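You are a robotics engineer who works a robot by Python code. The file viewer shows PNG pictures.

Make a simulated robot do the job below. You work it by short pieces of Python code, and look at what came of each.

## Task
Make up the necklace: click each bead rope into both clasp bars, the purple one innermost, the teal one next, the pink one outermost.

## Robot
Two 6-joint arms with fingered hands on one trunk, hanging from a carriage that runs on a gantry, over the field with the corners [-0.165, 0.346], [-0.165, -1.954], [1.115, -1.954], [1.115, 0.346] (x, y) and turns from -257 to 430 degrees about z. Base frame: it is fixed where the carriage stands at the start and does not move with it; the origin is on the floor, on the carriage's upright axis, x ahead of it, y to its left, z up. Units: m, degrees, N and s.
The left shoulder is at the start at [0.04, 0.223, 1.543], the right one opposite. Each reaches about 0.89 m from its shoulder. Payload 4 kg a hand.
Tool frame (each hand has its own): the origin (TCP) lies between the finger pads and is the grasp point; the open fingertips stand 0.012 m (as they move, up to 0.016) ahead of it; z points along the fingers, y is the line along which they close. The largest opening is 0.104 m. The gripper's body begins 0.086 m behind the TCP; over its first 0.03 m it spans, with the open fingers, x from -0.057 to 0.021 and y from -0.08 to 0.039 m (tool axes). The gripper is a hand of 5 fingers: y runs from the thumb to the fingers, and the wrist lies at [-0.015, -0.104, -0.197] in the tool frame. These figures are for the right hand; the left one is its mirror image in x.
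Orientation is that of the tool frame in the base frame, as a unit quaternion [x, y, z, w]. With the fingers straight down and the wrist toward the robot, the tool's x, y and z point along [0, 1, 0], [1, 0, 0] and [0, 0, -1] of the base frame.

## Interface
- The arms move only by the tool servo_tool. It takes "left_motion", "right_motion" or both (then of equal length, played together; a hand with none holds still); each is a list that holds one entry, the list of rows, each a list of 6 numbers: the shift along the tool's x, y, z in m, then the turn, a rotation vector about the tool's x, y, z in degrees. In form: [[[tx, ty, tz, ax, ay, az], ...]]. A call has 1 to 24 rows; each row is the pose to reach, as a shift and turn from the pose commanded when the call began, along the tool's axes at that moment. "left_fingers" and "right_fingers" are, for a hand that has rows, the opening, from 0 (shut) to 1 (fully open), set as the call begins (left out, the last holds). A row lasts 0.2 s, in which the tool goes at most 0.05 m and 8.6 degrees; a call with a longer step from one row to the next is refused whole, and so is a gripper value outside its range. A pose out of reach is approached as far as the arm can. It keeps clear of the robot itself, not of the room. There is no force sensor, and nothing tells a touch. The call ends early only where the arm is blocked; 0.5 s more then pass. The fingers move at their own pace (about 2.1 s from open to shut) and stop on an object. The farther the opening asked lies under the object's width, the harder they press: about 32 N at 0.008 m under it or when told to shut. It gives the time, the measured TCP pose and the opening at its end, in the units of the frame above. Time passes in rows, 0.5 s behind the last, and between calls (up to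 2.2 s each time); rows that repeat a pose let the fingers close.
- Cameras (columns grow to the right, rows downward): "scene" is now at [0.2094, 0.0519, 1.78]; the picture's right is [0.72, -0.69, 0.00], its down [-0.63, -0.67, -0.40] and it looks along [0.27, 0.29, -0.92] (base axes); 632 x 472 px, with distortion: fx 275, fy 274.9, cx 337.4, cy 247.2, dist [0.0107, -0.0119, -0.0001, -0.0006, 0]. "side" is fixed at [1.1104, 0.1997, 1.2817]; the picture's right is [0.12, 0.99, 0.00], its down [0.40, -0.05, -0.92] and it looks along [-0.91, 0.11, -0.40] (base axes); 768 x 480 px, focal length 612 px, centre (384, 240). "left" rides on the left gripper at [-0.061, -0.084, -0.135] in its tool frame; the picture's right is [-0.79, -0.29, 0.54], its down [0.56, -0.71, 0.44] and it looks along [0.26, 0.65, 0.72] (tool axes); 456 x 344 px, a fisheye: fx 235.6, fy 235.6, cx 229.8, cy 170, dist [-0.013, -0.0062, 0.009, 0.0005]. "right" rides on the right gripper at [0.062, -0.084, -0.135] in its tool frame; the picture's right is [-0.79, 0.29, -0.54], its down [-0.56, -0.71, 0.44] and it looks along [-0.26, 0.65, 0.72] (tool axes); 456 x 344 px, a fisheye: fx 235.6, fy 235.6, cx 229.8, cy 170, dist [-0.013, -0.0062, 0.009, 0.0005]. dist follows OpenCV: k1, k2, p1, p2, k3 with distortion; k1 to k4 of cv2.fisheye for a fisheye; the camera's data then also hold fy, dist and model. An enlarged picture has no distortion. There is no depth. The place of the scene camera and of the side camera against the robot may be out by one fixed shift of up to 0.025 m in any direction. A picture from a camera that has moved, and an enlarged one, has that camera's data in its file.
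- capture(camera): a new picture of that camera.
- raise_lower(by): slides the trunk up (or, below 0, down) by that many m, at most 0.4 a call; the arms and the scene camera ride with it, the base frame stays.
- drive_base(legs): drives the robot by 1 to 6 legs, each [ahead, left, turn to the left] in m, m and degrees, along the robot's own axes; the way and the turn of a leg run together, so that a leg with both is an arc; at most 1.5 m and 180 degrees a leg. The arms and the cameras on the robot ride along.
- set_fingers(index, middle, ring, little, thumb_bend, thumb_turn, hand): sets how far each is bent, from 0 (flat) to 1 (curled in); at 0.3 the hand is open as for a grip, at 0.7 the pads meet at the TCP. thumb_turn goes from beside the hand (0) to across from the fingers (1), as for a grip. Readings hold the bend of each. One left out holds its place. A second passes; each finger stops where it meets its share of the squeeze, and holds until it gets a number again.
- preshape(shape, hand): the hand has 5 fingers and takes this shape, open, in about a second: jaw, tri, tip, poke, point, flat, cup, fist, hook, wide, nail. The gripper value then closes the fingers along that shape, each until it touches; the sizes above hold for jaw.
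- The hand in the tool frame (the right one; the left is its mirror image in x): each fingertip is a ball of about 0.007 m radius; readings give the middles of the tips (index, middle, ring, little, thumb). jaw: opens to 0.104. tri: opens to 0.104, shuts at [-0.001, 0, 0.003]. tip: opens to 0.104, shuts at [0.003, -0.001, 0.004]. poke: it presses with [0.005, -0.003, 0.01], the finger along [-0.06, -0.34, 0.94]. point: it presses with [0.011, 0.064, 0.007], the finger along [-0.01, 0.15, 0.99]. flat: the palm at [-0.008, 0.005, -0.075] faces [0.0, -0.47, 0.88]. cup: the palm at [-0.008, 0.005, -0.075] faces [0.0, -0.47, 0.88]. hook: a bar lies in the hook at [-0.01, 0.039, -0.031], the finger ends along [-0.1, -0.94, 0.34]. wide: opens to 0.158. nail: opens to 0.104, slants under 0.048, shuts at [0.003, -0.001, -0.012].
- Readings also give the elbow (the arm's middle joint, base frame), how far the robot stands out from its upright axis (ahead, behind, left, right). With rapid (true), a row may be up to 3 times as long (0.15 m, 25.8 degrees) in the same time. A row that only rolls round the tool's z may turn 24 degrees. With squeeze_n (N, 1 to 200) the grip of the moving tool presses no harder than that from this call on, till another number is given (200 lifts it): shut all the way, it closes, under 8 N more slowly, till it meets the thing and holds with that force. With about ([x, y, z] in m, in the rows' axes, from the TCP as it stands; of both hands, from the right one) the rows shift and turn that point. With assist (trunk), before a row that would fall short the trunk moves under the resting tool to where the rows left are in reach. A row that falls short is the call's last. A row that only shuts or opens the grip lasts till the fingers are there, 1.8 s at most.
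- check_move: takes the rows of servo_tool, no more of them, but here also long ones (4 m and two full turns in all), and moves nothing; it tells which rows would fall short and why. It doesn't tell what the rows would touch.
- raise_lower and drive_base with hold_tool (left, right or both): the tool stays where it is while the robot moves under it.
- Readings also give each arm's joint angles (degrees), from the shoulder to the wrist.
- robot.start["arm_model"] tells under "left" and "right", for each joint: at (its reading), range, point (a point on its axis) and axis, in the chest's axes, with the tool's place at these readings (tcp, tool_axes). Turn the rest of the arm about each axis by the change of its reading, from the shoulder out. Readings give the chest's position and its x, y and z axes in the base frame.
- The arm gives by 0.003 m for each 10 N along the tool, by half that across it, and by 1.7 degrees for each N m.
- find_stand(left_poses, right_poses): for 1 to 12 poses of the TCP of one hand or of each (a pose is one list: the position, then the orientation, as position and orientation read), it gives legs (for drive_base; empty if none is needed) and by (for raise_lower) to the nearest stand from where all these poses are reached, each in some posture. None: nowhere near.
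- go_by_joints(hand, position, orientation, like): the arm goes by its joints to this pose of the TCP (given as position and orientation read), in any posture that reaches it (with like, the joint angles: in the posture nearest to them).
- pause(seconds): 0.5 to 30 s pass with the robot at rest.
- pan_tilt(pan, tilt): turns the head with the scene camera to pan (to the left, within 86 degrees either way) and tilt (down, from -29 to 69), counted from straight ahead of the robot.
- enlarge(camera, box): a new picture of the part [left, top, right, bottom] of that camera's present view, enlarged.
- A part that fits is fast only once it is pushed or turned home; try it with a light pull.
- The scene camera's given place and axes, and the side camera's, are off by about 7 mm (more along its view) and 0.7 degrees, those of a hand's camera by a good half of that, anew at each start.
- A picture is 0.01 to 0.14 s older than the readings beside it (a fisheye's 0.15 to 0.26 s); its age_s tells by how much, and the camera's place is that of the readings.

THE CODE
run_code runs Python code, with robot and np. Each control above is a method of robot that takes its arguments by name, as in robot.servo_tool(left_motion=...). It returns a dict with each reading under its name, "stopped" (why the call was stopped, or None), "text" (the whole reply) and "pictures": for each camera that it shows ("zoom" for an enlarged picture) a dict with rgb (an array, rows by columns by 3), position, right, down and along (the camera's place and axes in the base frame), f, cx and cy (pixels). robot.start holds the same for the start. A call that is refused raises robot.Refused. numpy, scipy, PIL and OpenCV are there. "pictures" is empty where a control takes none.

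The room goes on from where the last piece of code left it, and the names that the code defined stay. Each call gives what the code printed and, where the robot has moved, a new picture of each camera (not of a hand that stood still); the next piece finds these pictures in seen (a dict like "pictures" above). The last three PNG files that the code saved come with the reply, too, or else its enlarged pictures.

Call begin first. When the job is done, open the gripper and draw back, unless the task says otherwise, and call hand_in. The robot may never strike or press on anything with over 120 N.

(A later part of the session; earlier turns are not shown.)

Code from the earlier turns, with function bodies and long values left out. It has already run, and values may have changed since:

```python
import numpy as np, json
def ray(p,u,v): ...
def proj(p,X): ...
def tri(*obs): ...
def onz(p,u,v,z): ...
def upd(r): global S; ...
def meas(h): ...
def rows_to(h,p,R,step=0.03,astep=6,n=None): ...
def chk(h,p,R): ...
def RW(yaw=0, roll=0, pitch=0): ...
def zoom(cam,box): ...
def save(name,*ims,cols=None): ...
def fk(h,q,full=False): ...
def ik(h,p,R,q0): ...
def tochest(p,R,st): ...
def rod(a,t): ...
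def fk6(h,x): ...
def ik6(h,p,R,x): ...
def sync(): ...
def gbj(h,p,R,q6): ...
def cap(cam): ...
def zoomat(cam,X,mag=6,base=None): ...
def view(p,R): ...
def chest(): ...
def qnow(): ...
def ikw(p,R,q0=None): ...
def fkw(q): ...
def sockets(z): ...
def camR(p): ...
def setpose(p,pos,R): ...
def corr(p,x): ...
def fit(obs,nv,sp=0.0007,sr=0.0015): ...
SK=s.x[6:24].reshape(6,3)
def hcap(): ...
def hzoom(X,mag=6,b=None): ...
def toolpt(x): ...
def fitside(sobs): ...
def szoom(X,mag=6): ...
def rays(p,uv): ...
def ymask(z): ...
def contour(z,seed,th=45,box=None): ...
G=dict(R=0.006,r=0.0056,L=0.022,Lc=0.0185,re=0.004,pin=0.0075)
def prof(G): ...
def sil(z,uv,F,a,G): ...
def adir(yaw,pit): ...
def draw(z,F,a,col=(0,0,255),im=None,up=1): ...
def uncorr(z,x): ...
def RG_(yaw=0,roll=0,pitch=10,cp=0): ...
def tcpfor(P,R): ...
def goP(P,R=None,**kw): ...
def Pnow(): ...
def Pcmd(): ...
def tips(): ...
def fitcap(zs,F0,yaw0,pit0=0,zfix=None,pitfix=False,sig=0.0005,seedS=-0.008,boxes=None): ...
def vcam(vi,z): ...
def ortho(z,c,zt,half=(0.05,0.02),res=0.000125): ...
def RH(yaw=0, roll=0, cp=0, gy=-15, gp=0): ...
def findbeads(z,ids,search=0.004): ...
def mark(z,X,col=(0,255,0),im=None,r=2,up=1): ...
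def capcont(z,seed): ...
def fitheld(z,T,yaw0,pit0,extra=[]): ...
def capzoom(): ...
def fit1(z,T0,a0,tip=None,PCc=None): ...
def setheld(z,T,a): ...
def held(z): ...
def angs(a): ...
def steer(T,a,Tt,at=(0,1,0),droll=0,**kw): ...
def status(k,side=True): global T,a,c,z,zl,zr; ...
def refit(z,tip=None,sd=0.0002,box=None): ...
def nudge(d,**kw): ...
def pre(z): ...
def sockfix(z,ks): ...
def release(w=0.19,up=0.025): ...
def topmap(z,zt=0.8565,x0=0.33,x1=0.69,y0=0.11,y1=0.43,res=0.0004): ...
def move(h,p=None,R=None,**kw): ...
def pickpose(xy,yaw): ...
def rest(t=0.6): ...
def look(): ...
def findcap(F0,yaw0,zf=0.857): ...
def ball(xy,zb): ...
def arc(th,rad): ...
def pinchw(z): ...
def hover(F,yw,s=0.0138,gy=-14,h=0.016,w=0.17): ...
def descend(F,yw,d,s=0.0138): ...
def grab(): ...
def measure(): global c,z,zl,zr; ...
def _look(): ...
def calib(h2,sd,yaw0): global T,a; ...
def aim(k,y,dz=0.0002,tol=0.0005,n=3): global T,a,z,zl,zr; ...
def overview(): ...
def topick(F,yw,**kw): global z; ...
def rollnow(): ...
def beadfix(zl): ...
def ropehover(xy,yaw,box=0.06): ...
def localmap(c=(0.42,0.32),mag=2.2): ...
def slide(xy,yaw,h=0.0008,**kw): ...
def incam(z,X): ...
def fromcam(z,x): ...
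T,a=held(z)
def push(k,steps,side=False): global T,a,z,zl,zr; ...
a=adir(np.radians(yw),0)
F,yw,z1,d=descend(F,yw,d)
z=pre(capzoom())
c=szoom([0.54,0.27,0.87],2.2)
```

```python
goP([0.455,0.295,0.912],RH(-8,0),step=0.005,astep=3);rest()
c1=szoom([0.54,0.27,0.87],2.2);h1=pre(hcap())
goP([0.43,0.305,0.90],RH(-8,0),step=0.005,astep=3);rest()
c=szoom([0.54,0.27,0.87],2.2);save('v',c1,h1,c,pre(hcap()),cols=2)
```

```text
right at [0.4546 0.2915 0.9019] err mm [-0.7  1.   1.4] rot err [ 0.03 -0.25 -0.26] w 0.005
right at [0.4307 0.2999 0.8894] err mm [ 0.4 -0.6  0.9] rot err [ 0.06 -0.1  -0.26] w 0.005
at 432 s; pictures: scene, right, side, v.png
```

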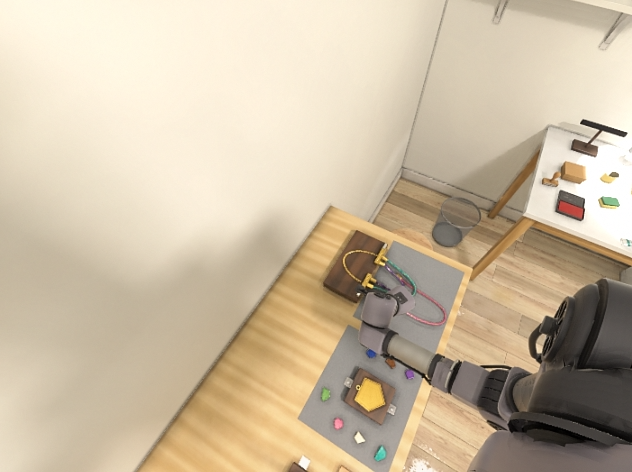

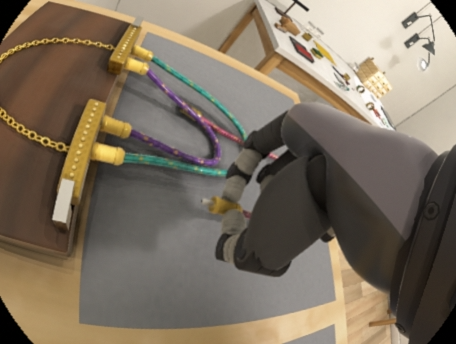

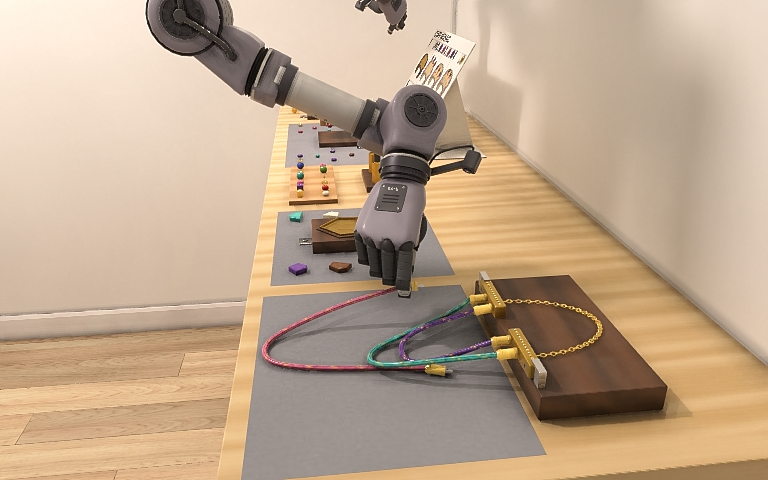

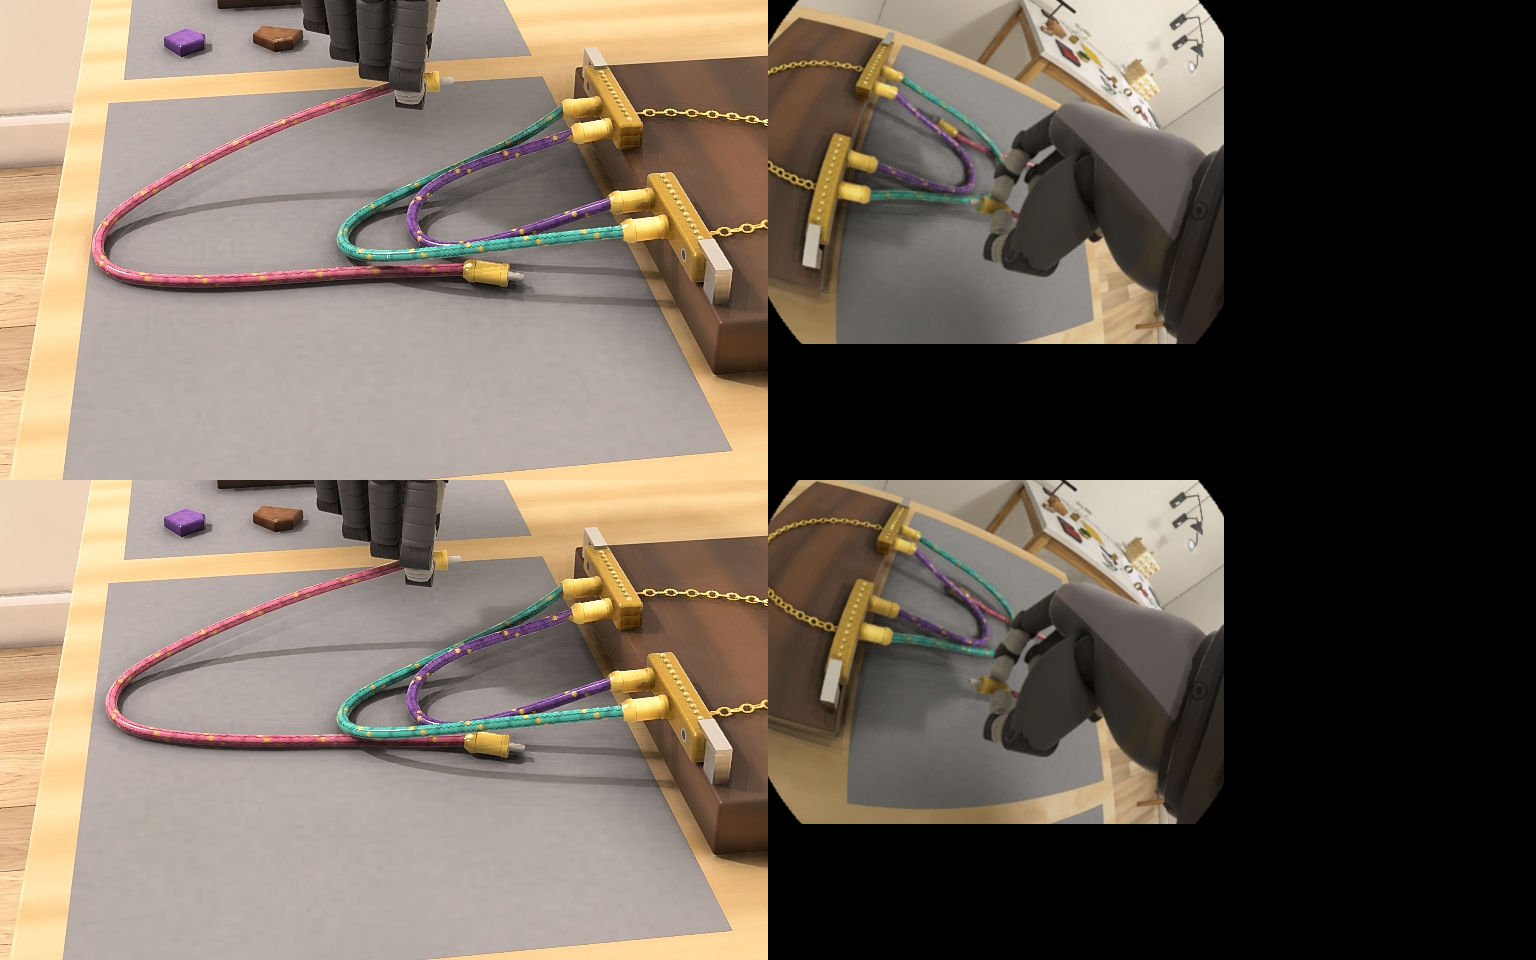

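```python
goP([0.428,0.35,0.908],RH(-16,6),step=0.005,astep=3)
move('right',squeeze_n=12,fingers=0,hold=2)
measure()
```

```text
right at [0.4295 0.3456 0.8976] err mm [0.7 0.4 0.9] rot err [ 0.36 -0.1   0.05] w 0.005
right at [0.4295 0.3455 0.8976] err mm [0.7 0.3 0.9] rot err [ 0.36 -0.1   0.05] w 0.004
beads L12 R12 shift [-0.48 -0.39  0.24] [-0.01  0.04 -0.04] rms mm 0.05
at 436 s; pictures: scene, right, side, v.png
```

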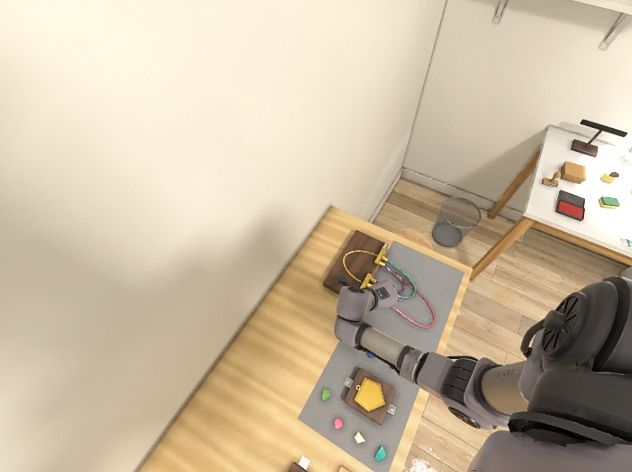

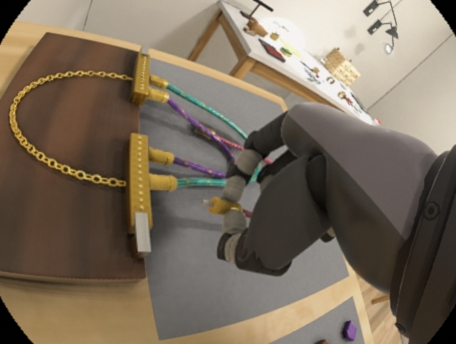

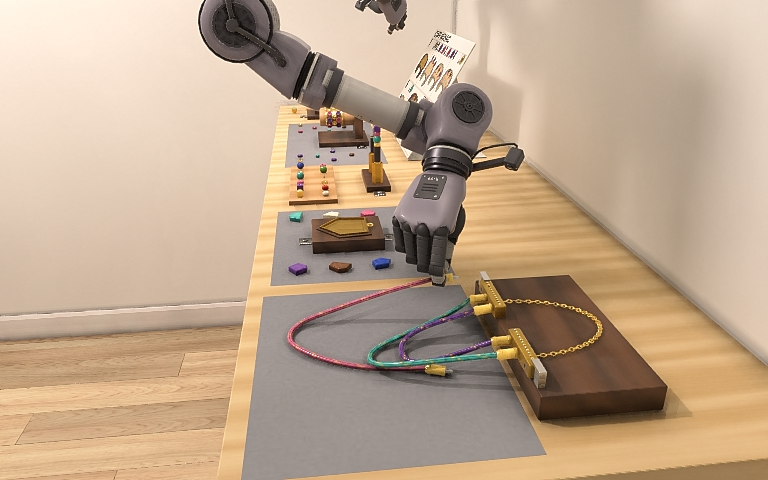

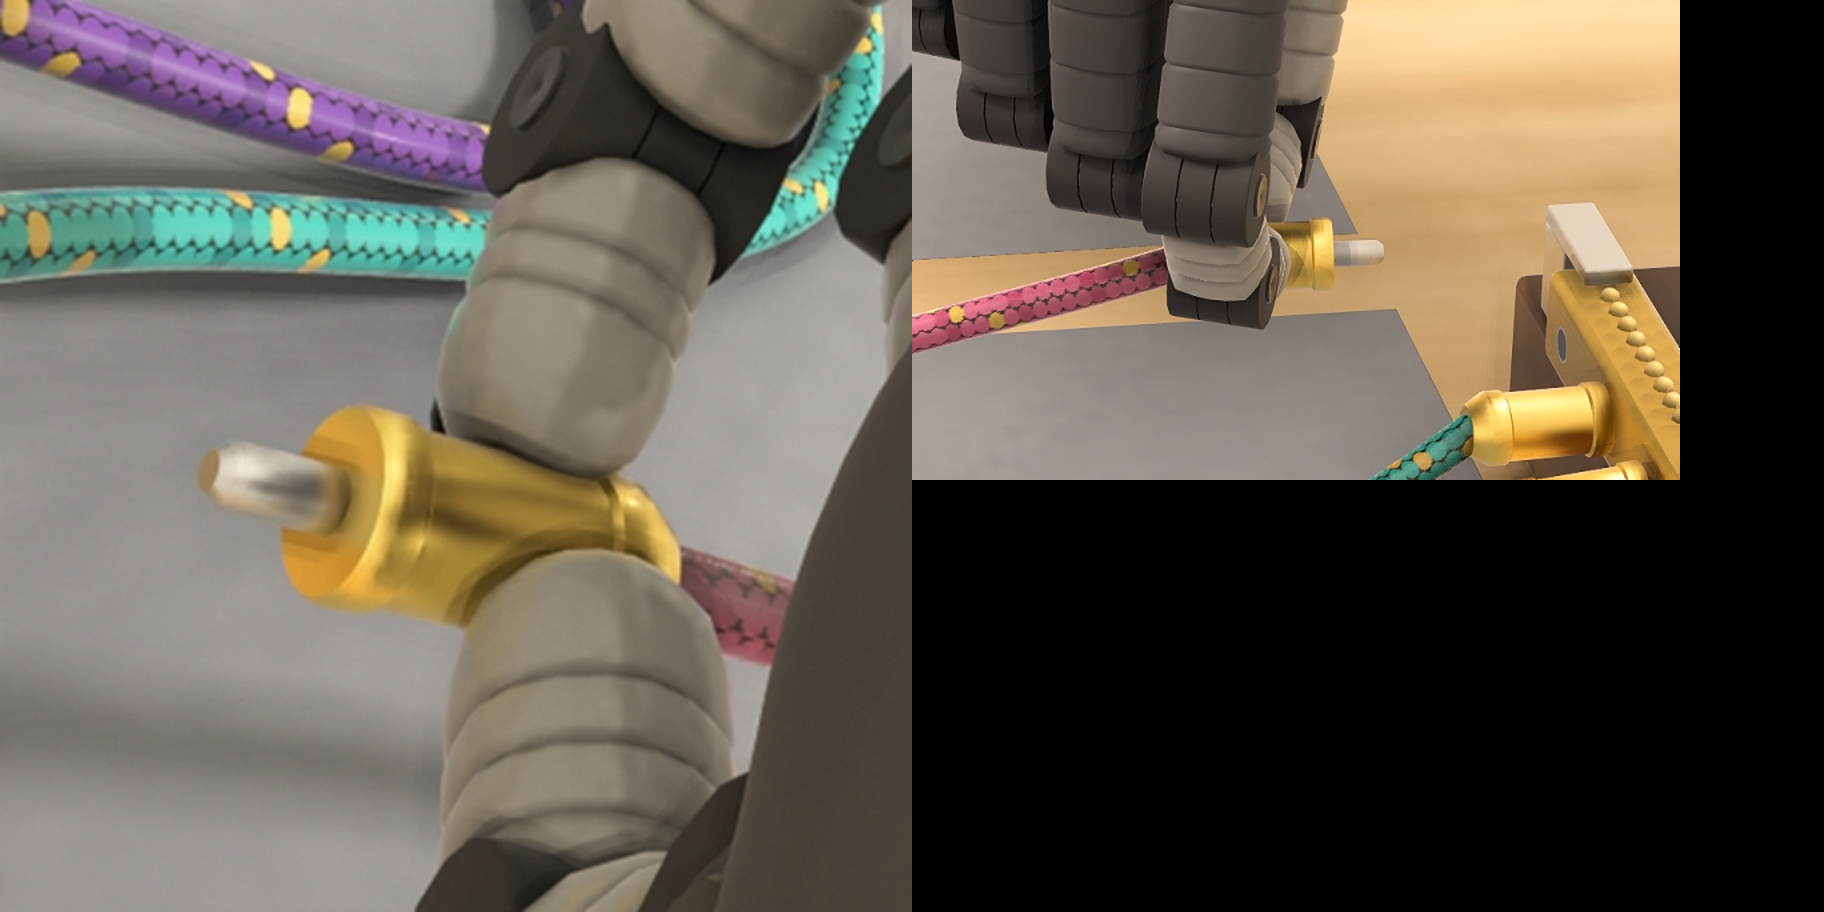

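```python
calib((209,470),(471,251),-14);print(angs(a),rollnow())
```

```text
tip [0.4306 0.3735 0.908 ] [0.2667 0.2667]
yaw,pitch [-11.6   1.1] dT [0.04 0.03 0.  ] inl 0.63
in cam [-0.0177  0.0207  0.1498] [-0.8293 -0.2952 -0.4745] axis to pinch mm [-0.6  0.1  0.5] s -13.7
[-11.6   1.1] 6.000407769170251
at 436 s; pictures: w.png
```

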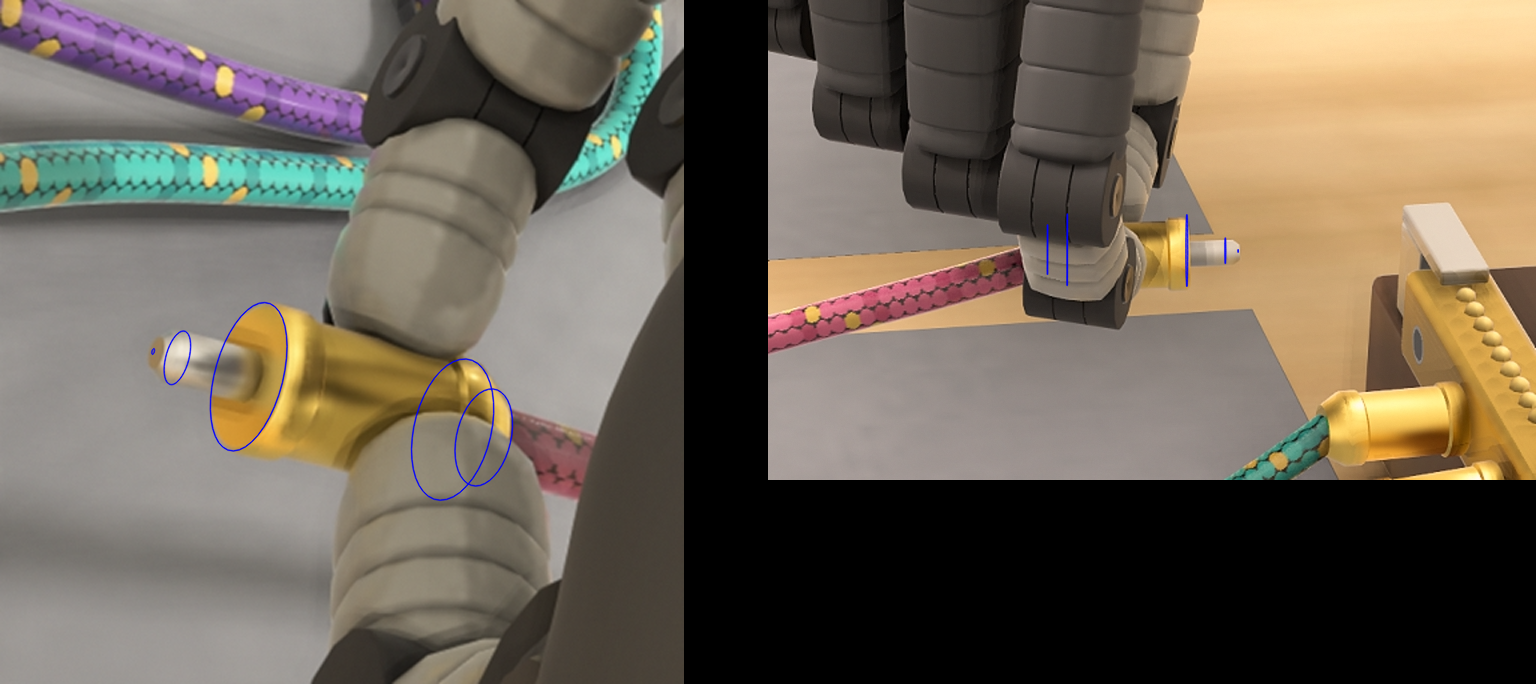

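```python
k=0
steer(T,a,SK[k]+[0,-0.022,0.006],at=adir(np.radians(2),0),droll=32-rollnow(),step=0.005,astep=3)
status(k)
```

```text
right at [0.4387 0.3533 0.8883] err mm [ 0.  -0.3  1.8] rot err [ 0.49  0.   -0.11] w 0.0042
beads L10 R12 shift [ 0.83  0.82 -0.15] [0.02 0.08 0.01] rms mm 0.08
tip-socket mm [  0.7 -22.2   7.5] angles [1.6 0.2] w 0.0042
at 439 s; pictures: scene, right, side, v.png
```

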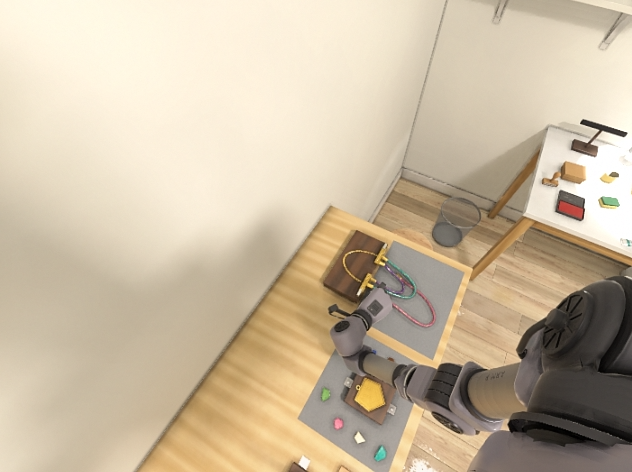

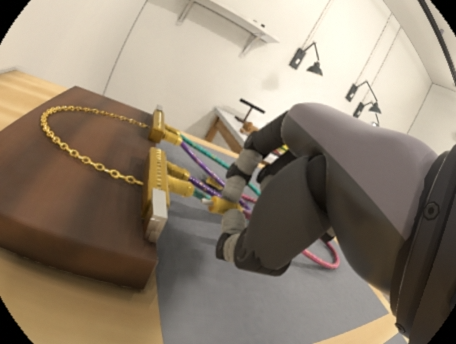

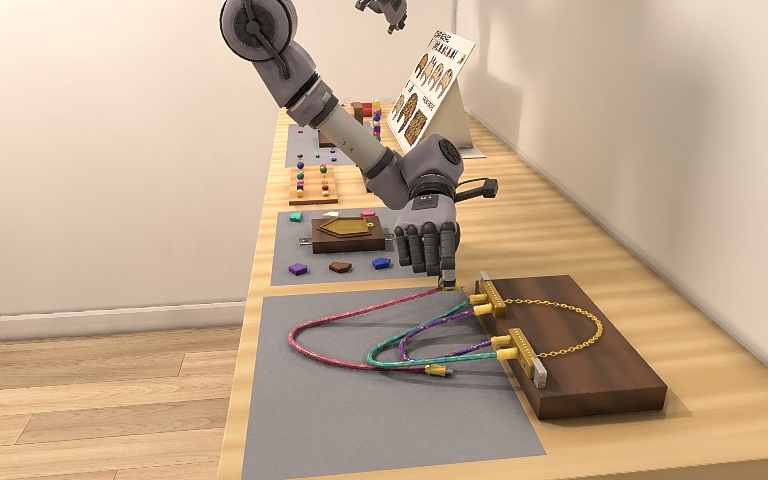

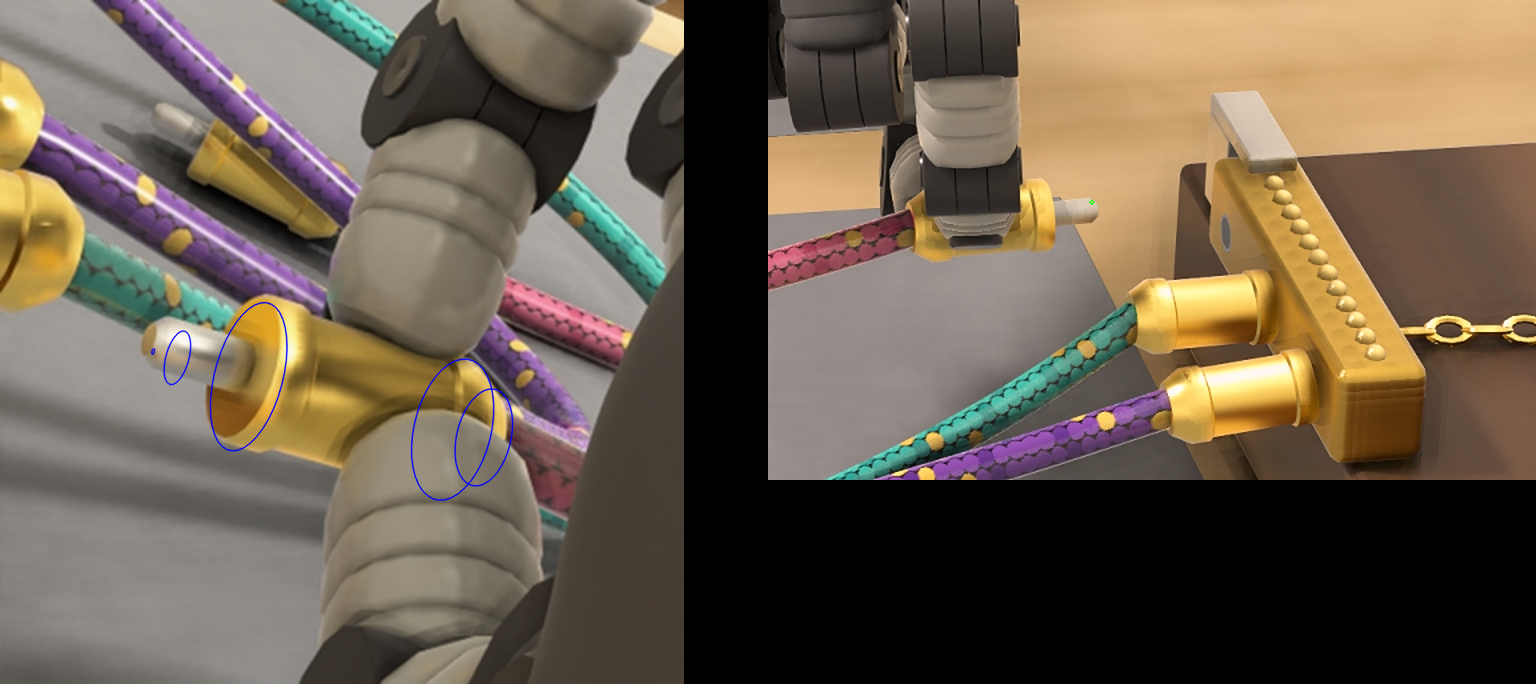

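```python
steer(T,a,SK[k]+[0,-0.010,0.001],at=adir(np.radians(3),0),step=0.003)
measure()
```

```text
right at [0.4391 0.3659 0.8818] err mm [ 0.4 -0.1  1.6] rot err [ 0.34 -0.06 -0.  ] w 0.0042
beads L9 R12 shift [ 0.   -0.19  0.24] [-0.   -0.01 -0.05] rms mm 0.07
at 441 s; pictures: scene, right, side, v.png
```

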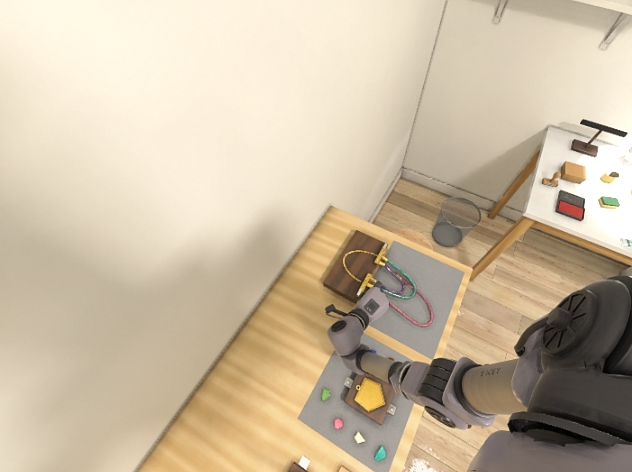

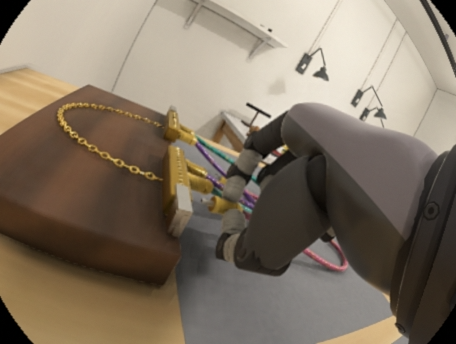

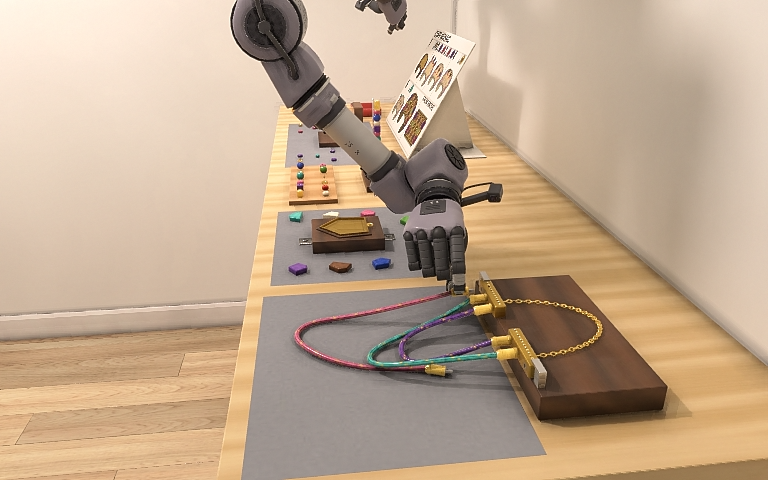

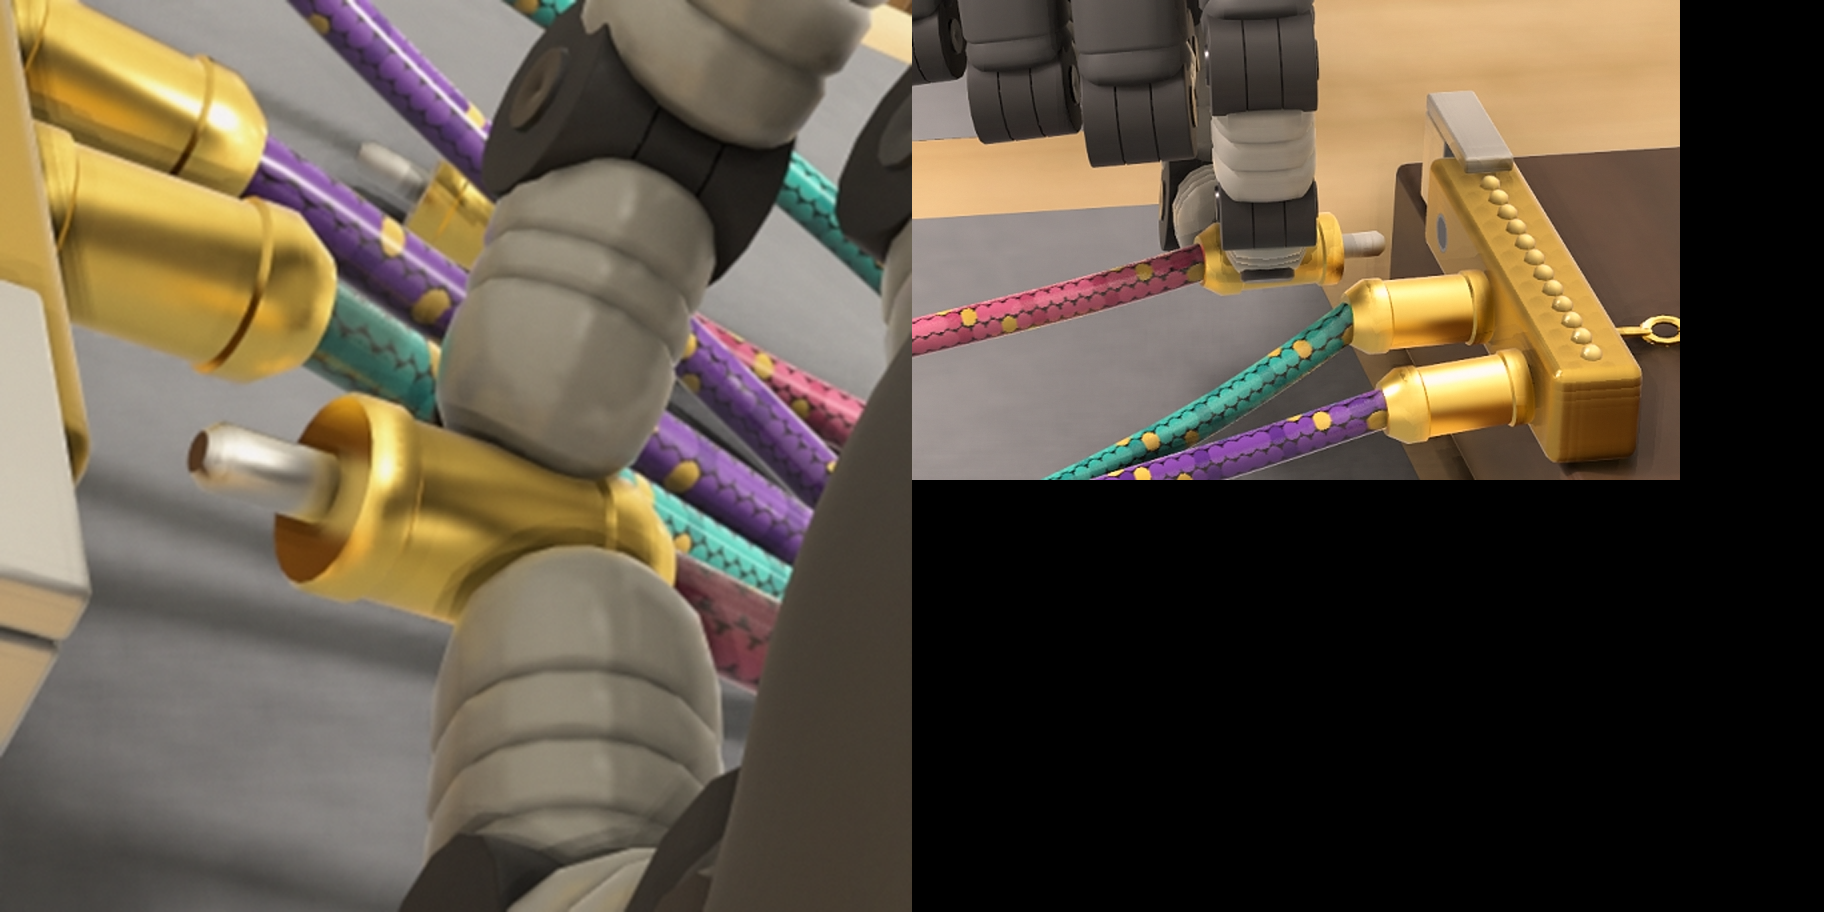

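```python
calib((198,452),(473,241),2);print(angs(a),rollnow(),(T-SK[k])*1e3)
```

```text
tip [0.4317 0.3936 0.889 ] [0.3333 0.3333]
yaw,pitch [-0.9 -0.1] dT [ 0.02 -0.05  0.08] inl 0.57
in cam [-0.0184  0.0198  0.1509] [-0.8471 -0.3316 -0.4153] axis to pinch mm [-0.7  0.   0.2] s -14.1
[-0.9 -0.1] 32.17011962357464 [  2.3123 -10.0862   0.546 ]
at 441 s; pictures: w.png
```

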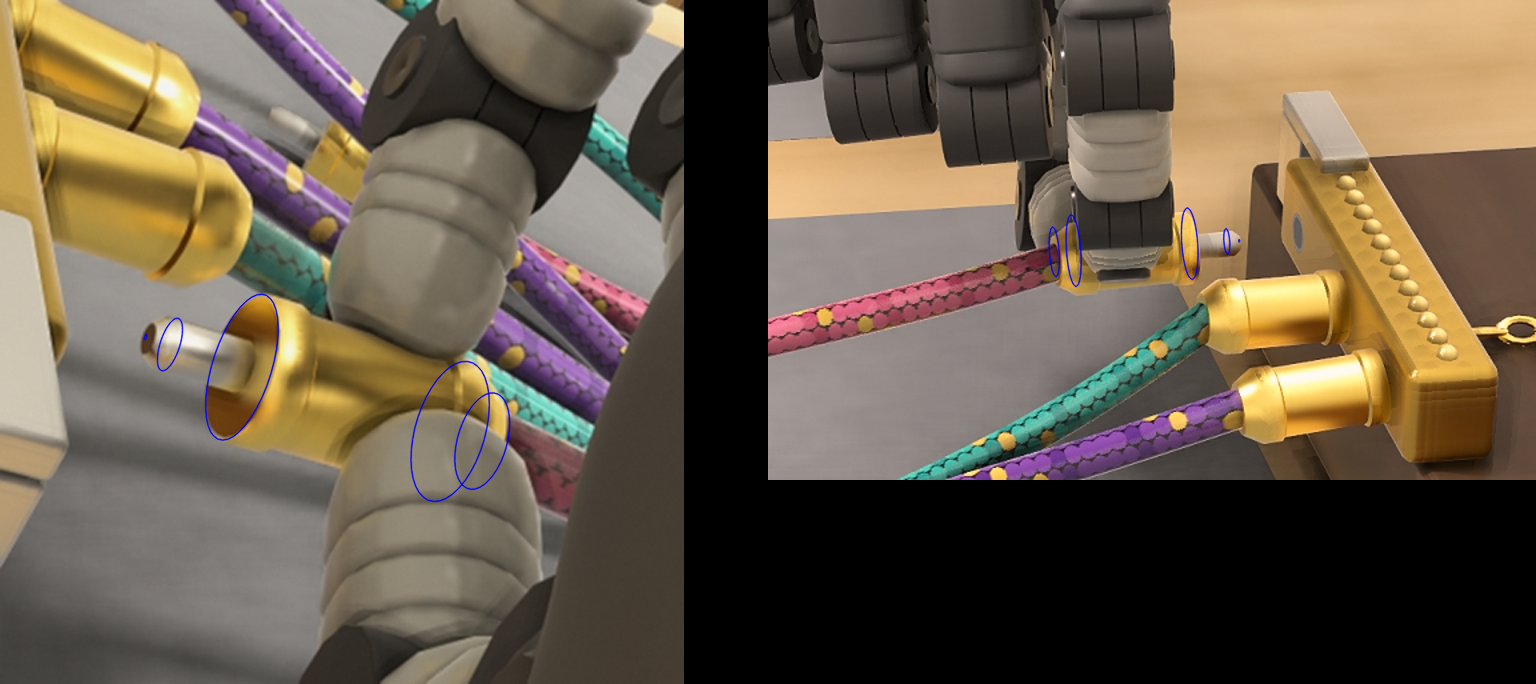

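```python
steer(T,a,SK[k]+[0,-0.006,0],at=adir(np.radians(1.5),0),step=0.002)
z,zl,zr,ob=look();T,a=held(z);print(((T-SK[k])*1e3).round(1))
aim(k,-0.002)
c=szoom(SK[k]+[0,-0.008,0],10)
save('v',mark(z,SK[k],(255,0,0),draw(z,T-G['pin']*a,a,up=1.5),up=1.5),mark(c,T))
```

```text
right at [0.4383 0.37   0.8818] err mm [ 0.8 -0.4  2.2] rot err [ 0.08 -0.12 -0.23] w 0.0042
beads L10 R12 shift [0.48 0.46 0.05] [0.01 0.05 0.01] rms mm 0.07
[ 0.5 -5.5 -0. ]
beads L10 R12 shift [0.32 0.22 0.21] [ 0.    0.   -0.06] rms mm 0.07
  tip-socket [-1.3 -2.2  0.2] [ 1.3 -0.2]
beads L10 R11 shift [-0.28 -0.14 -0.55] [ 0.    0.03 -0.02] rms mm 0.08
  tip-socket [-0.9 -0.9  0.2] [ 1.2 -0.2]
beads L11 R12 shift [0.64 0.1  0.76] [-0.01  0.08  0.06] rms mm 0.06
  tip-socket [-0.3 -1.9  0. ] [ 1.2 -0.1]
at 447 s; pictures: scene, right, side, v.png
```

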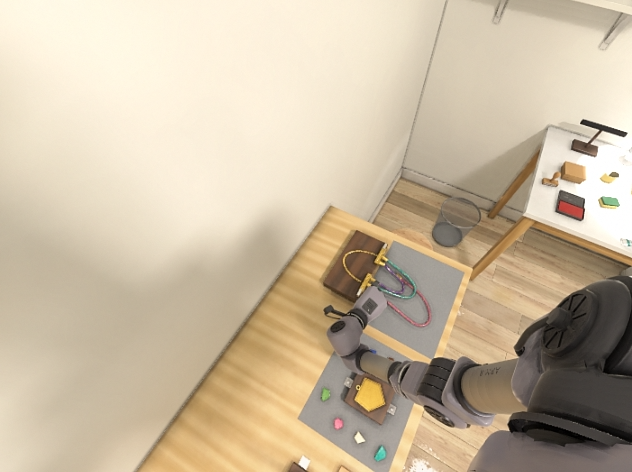

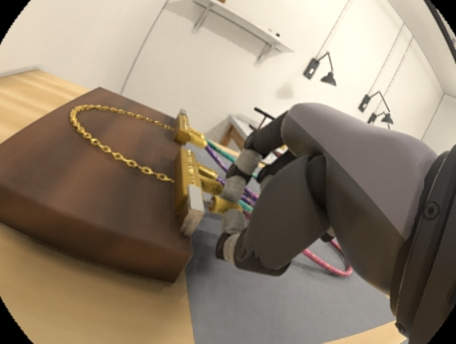

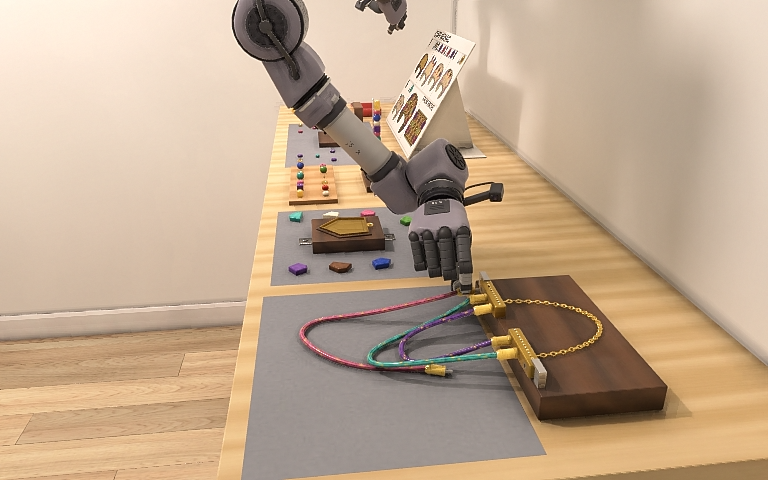

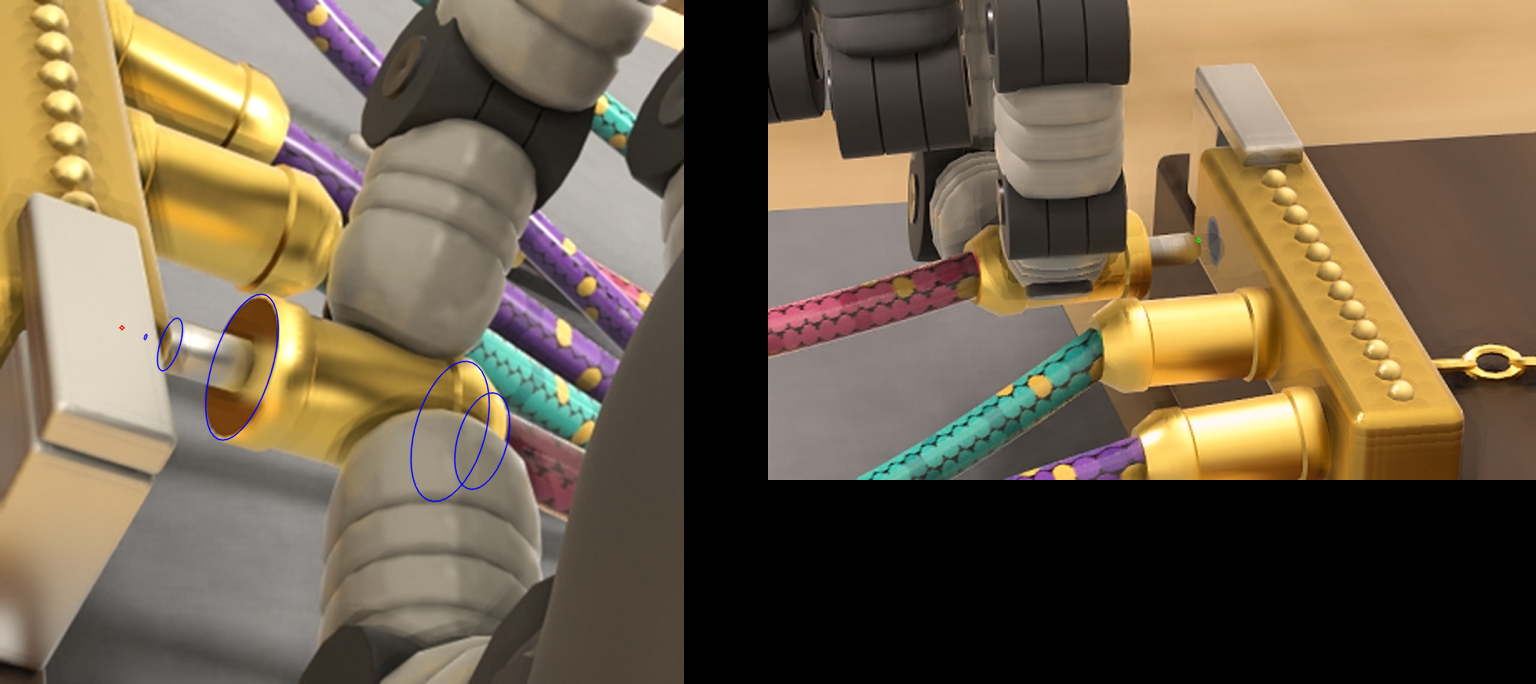

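```python
push(k,[[0.2,4.5,0.1],[0,3,0],[0,3,0]],side=True)
```

```text
right at [0.4403 0.3774 0.8814] err mm [ 0.9 -0.2  1.5] rot err [ 0.11 -0.14 -0.32] w 0.0042
beads L9 R11 shift [-0.    0.62 -0.57] [0.02 0.05 0.06] rms mm 0.07
  model tip [0.7 0.9 0.1] lag -0.2
right at [0.4403 0.3775 0.8804] err mm [ 0.9 -3.1  0.5] rot err [-0.05 -0.12 -0.36] w 0.0034
beads L9 R12 shift [-0.08  0.36 -0.43] [0.01 0.02 0.02] rms mm 0.06
  model tip [ 1.8  1.9 -0.4] lag -3.0
right at [0.4397 0.3787 0.8793] err mm [ 0.3 -4.9 -0.6] rot err [-0.05 -0.12 -0.36] w 0.0032
beads L10 R12 shift [0.69 0.21 0.54] [-0.    0.04 -0.02] rms mm 0.07
  model tip [ 0.5  2.9 -0.6] lag -4.9
at 452 s; pictures: scene, right, side, v.png
```

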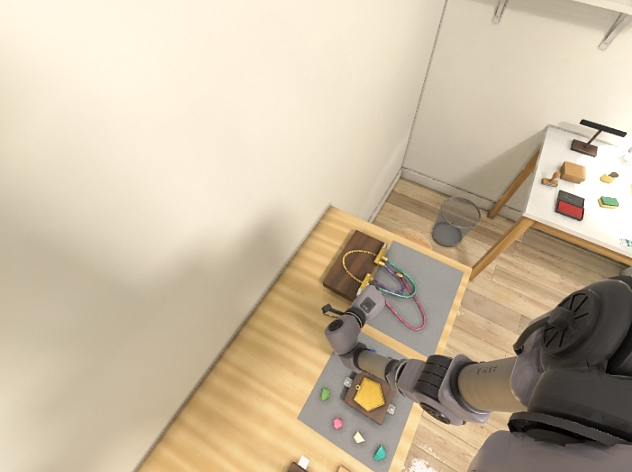

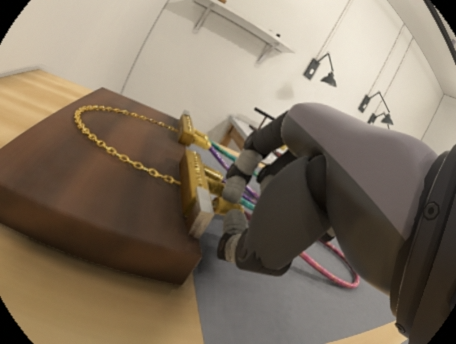

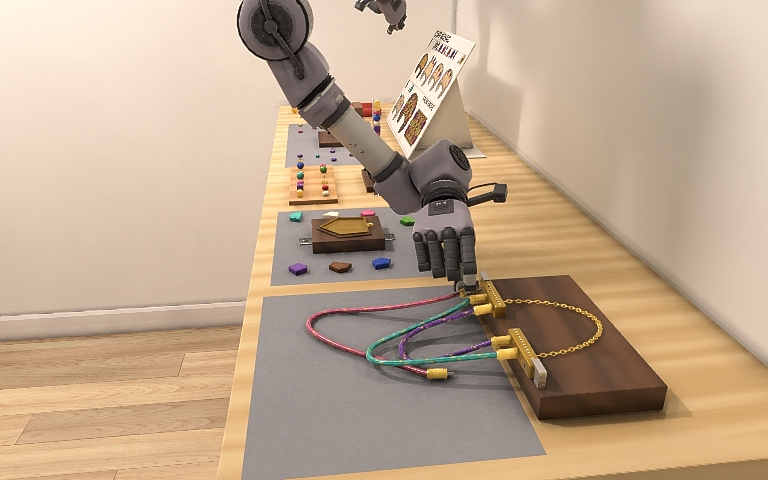

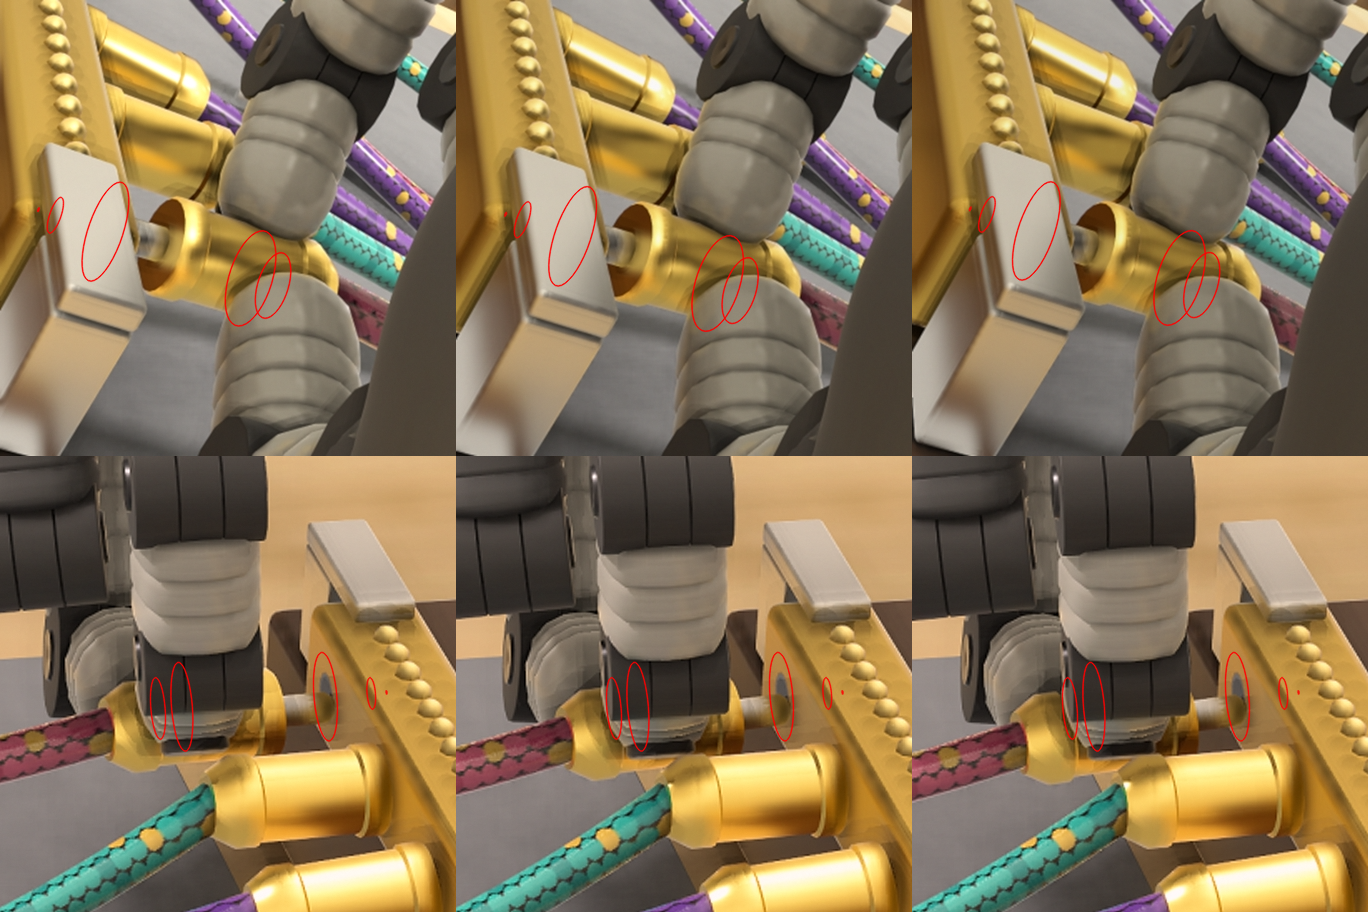

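```python
nudge([0,-12,0],step=0.003)
measure()
c2=szoom(SK[k]+[0,-0.005,0],14);save('w',mark(c2,SK[k],(255,0,0)))
```

```text
right at [0.4391 0.3707 0.8798] err mm [-0.3 -0.9 -0.1] rot err [ 0.04 -0.06 -0.34] w 0.0032
beads L9 R12 shift [0.57 0.63 0.19] [ 0.01 -0.   -0.07] rms mm 0.06
at 454 s; pictures: scene, right, side, v.png, w.png
```

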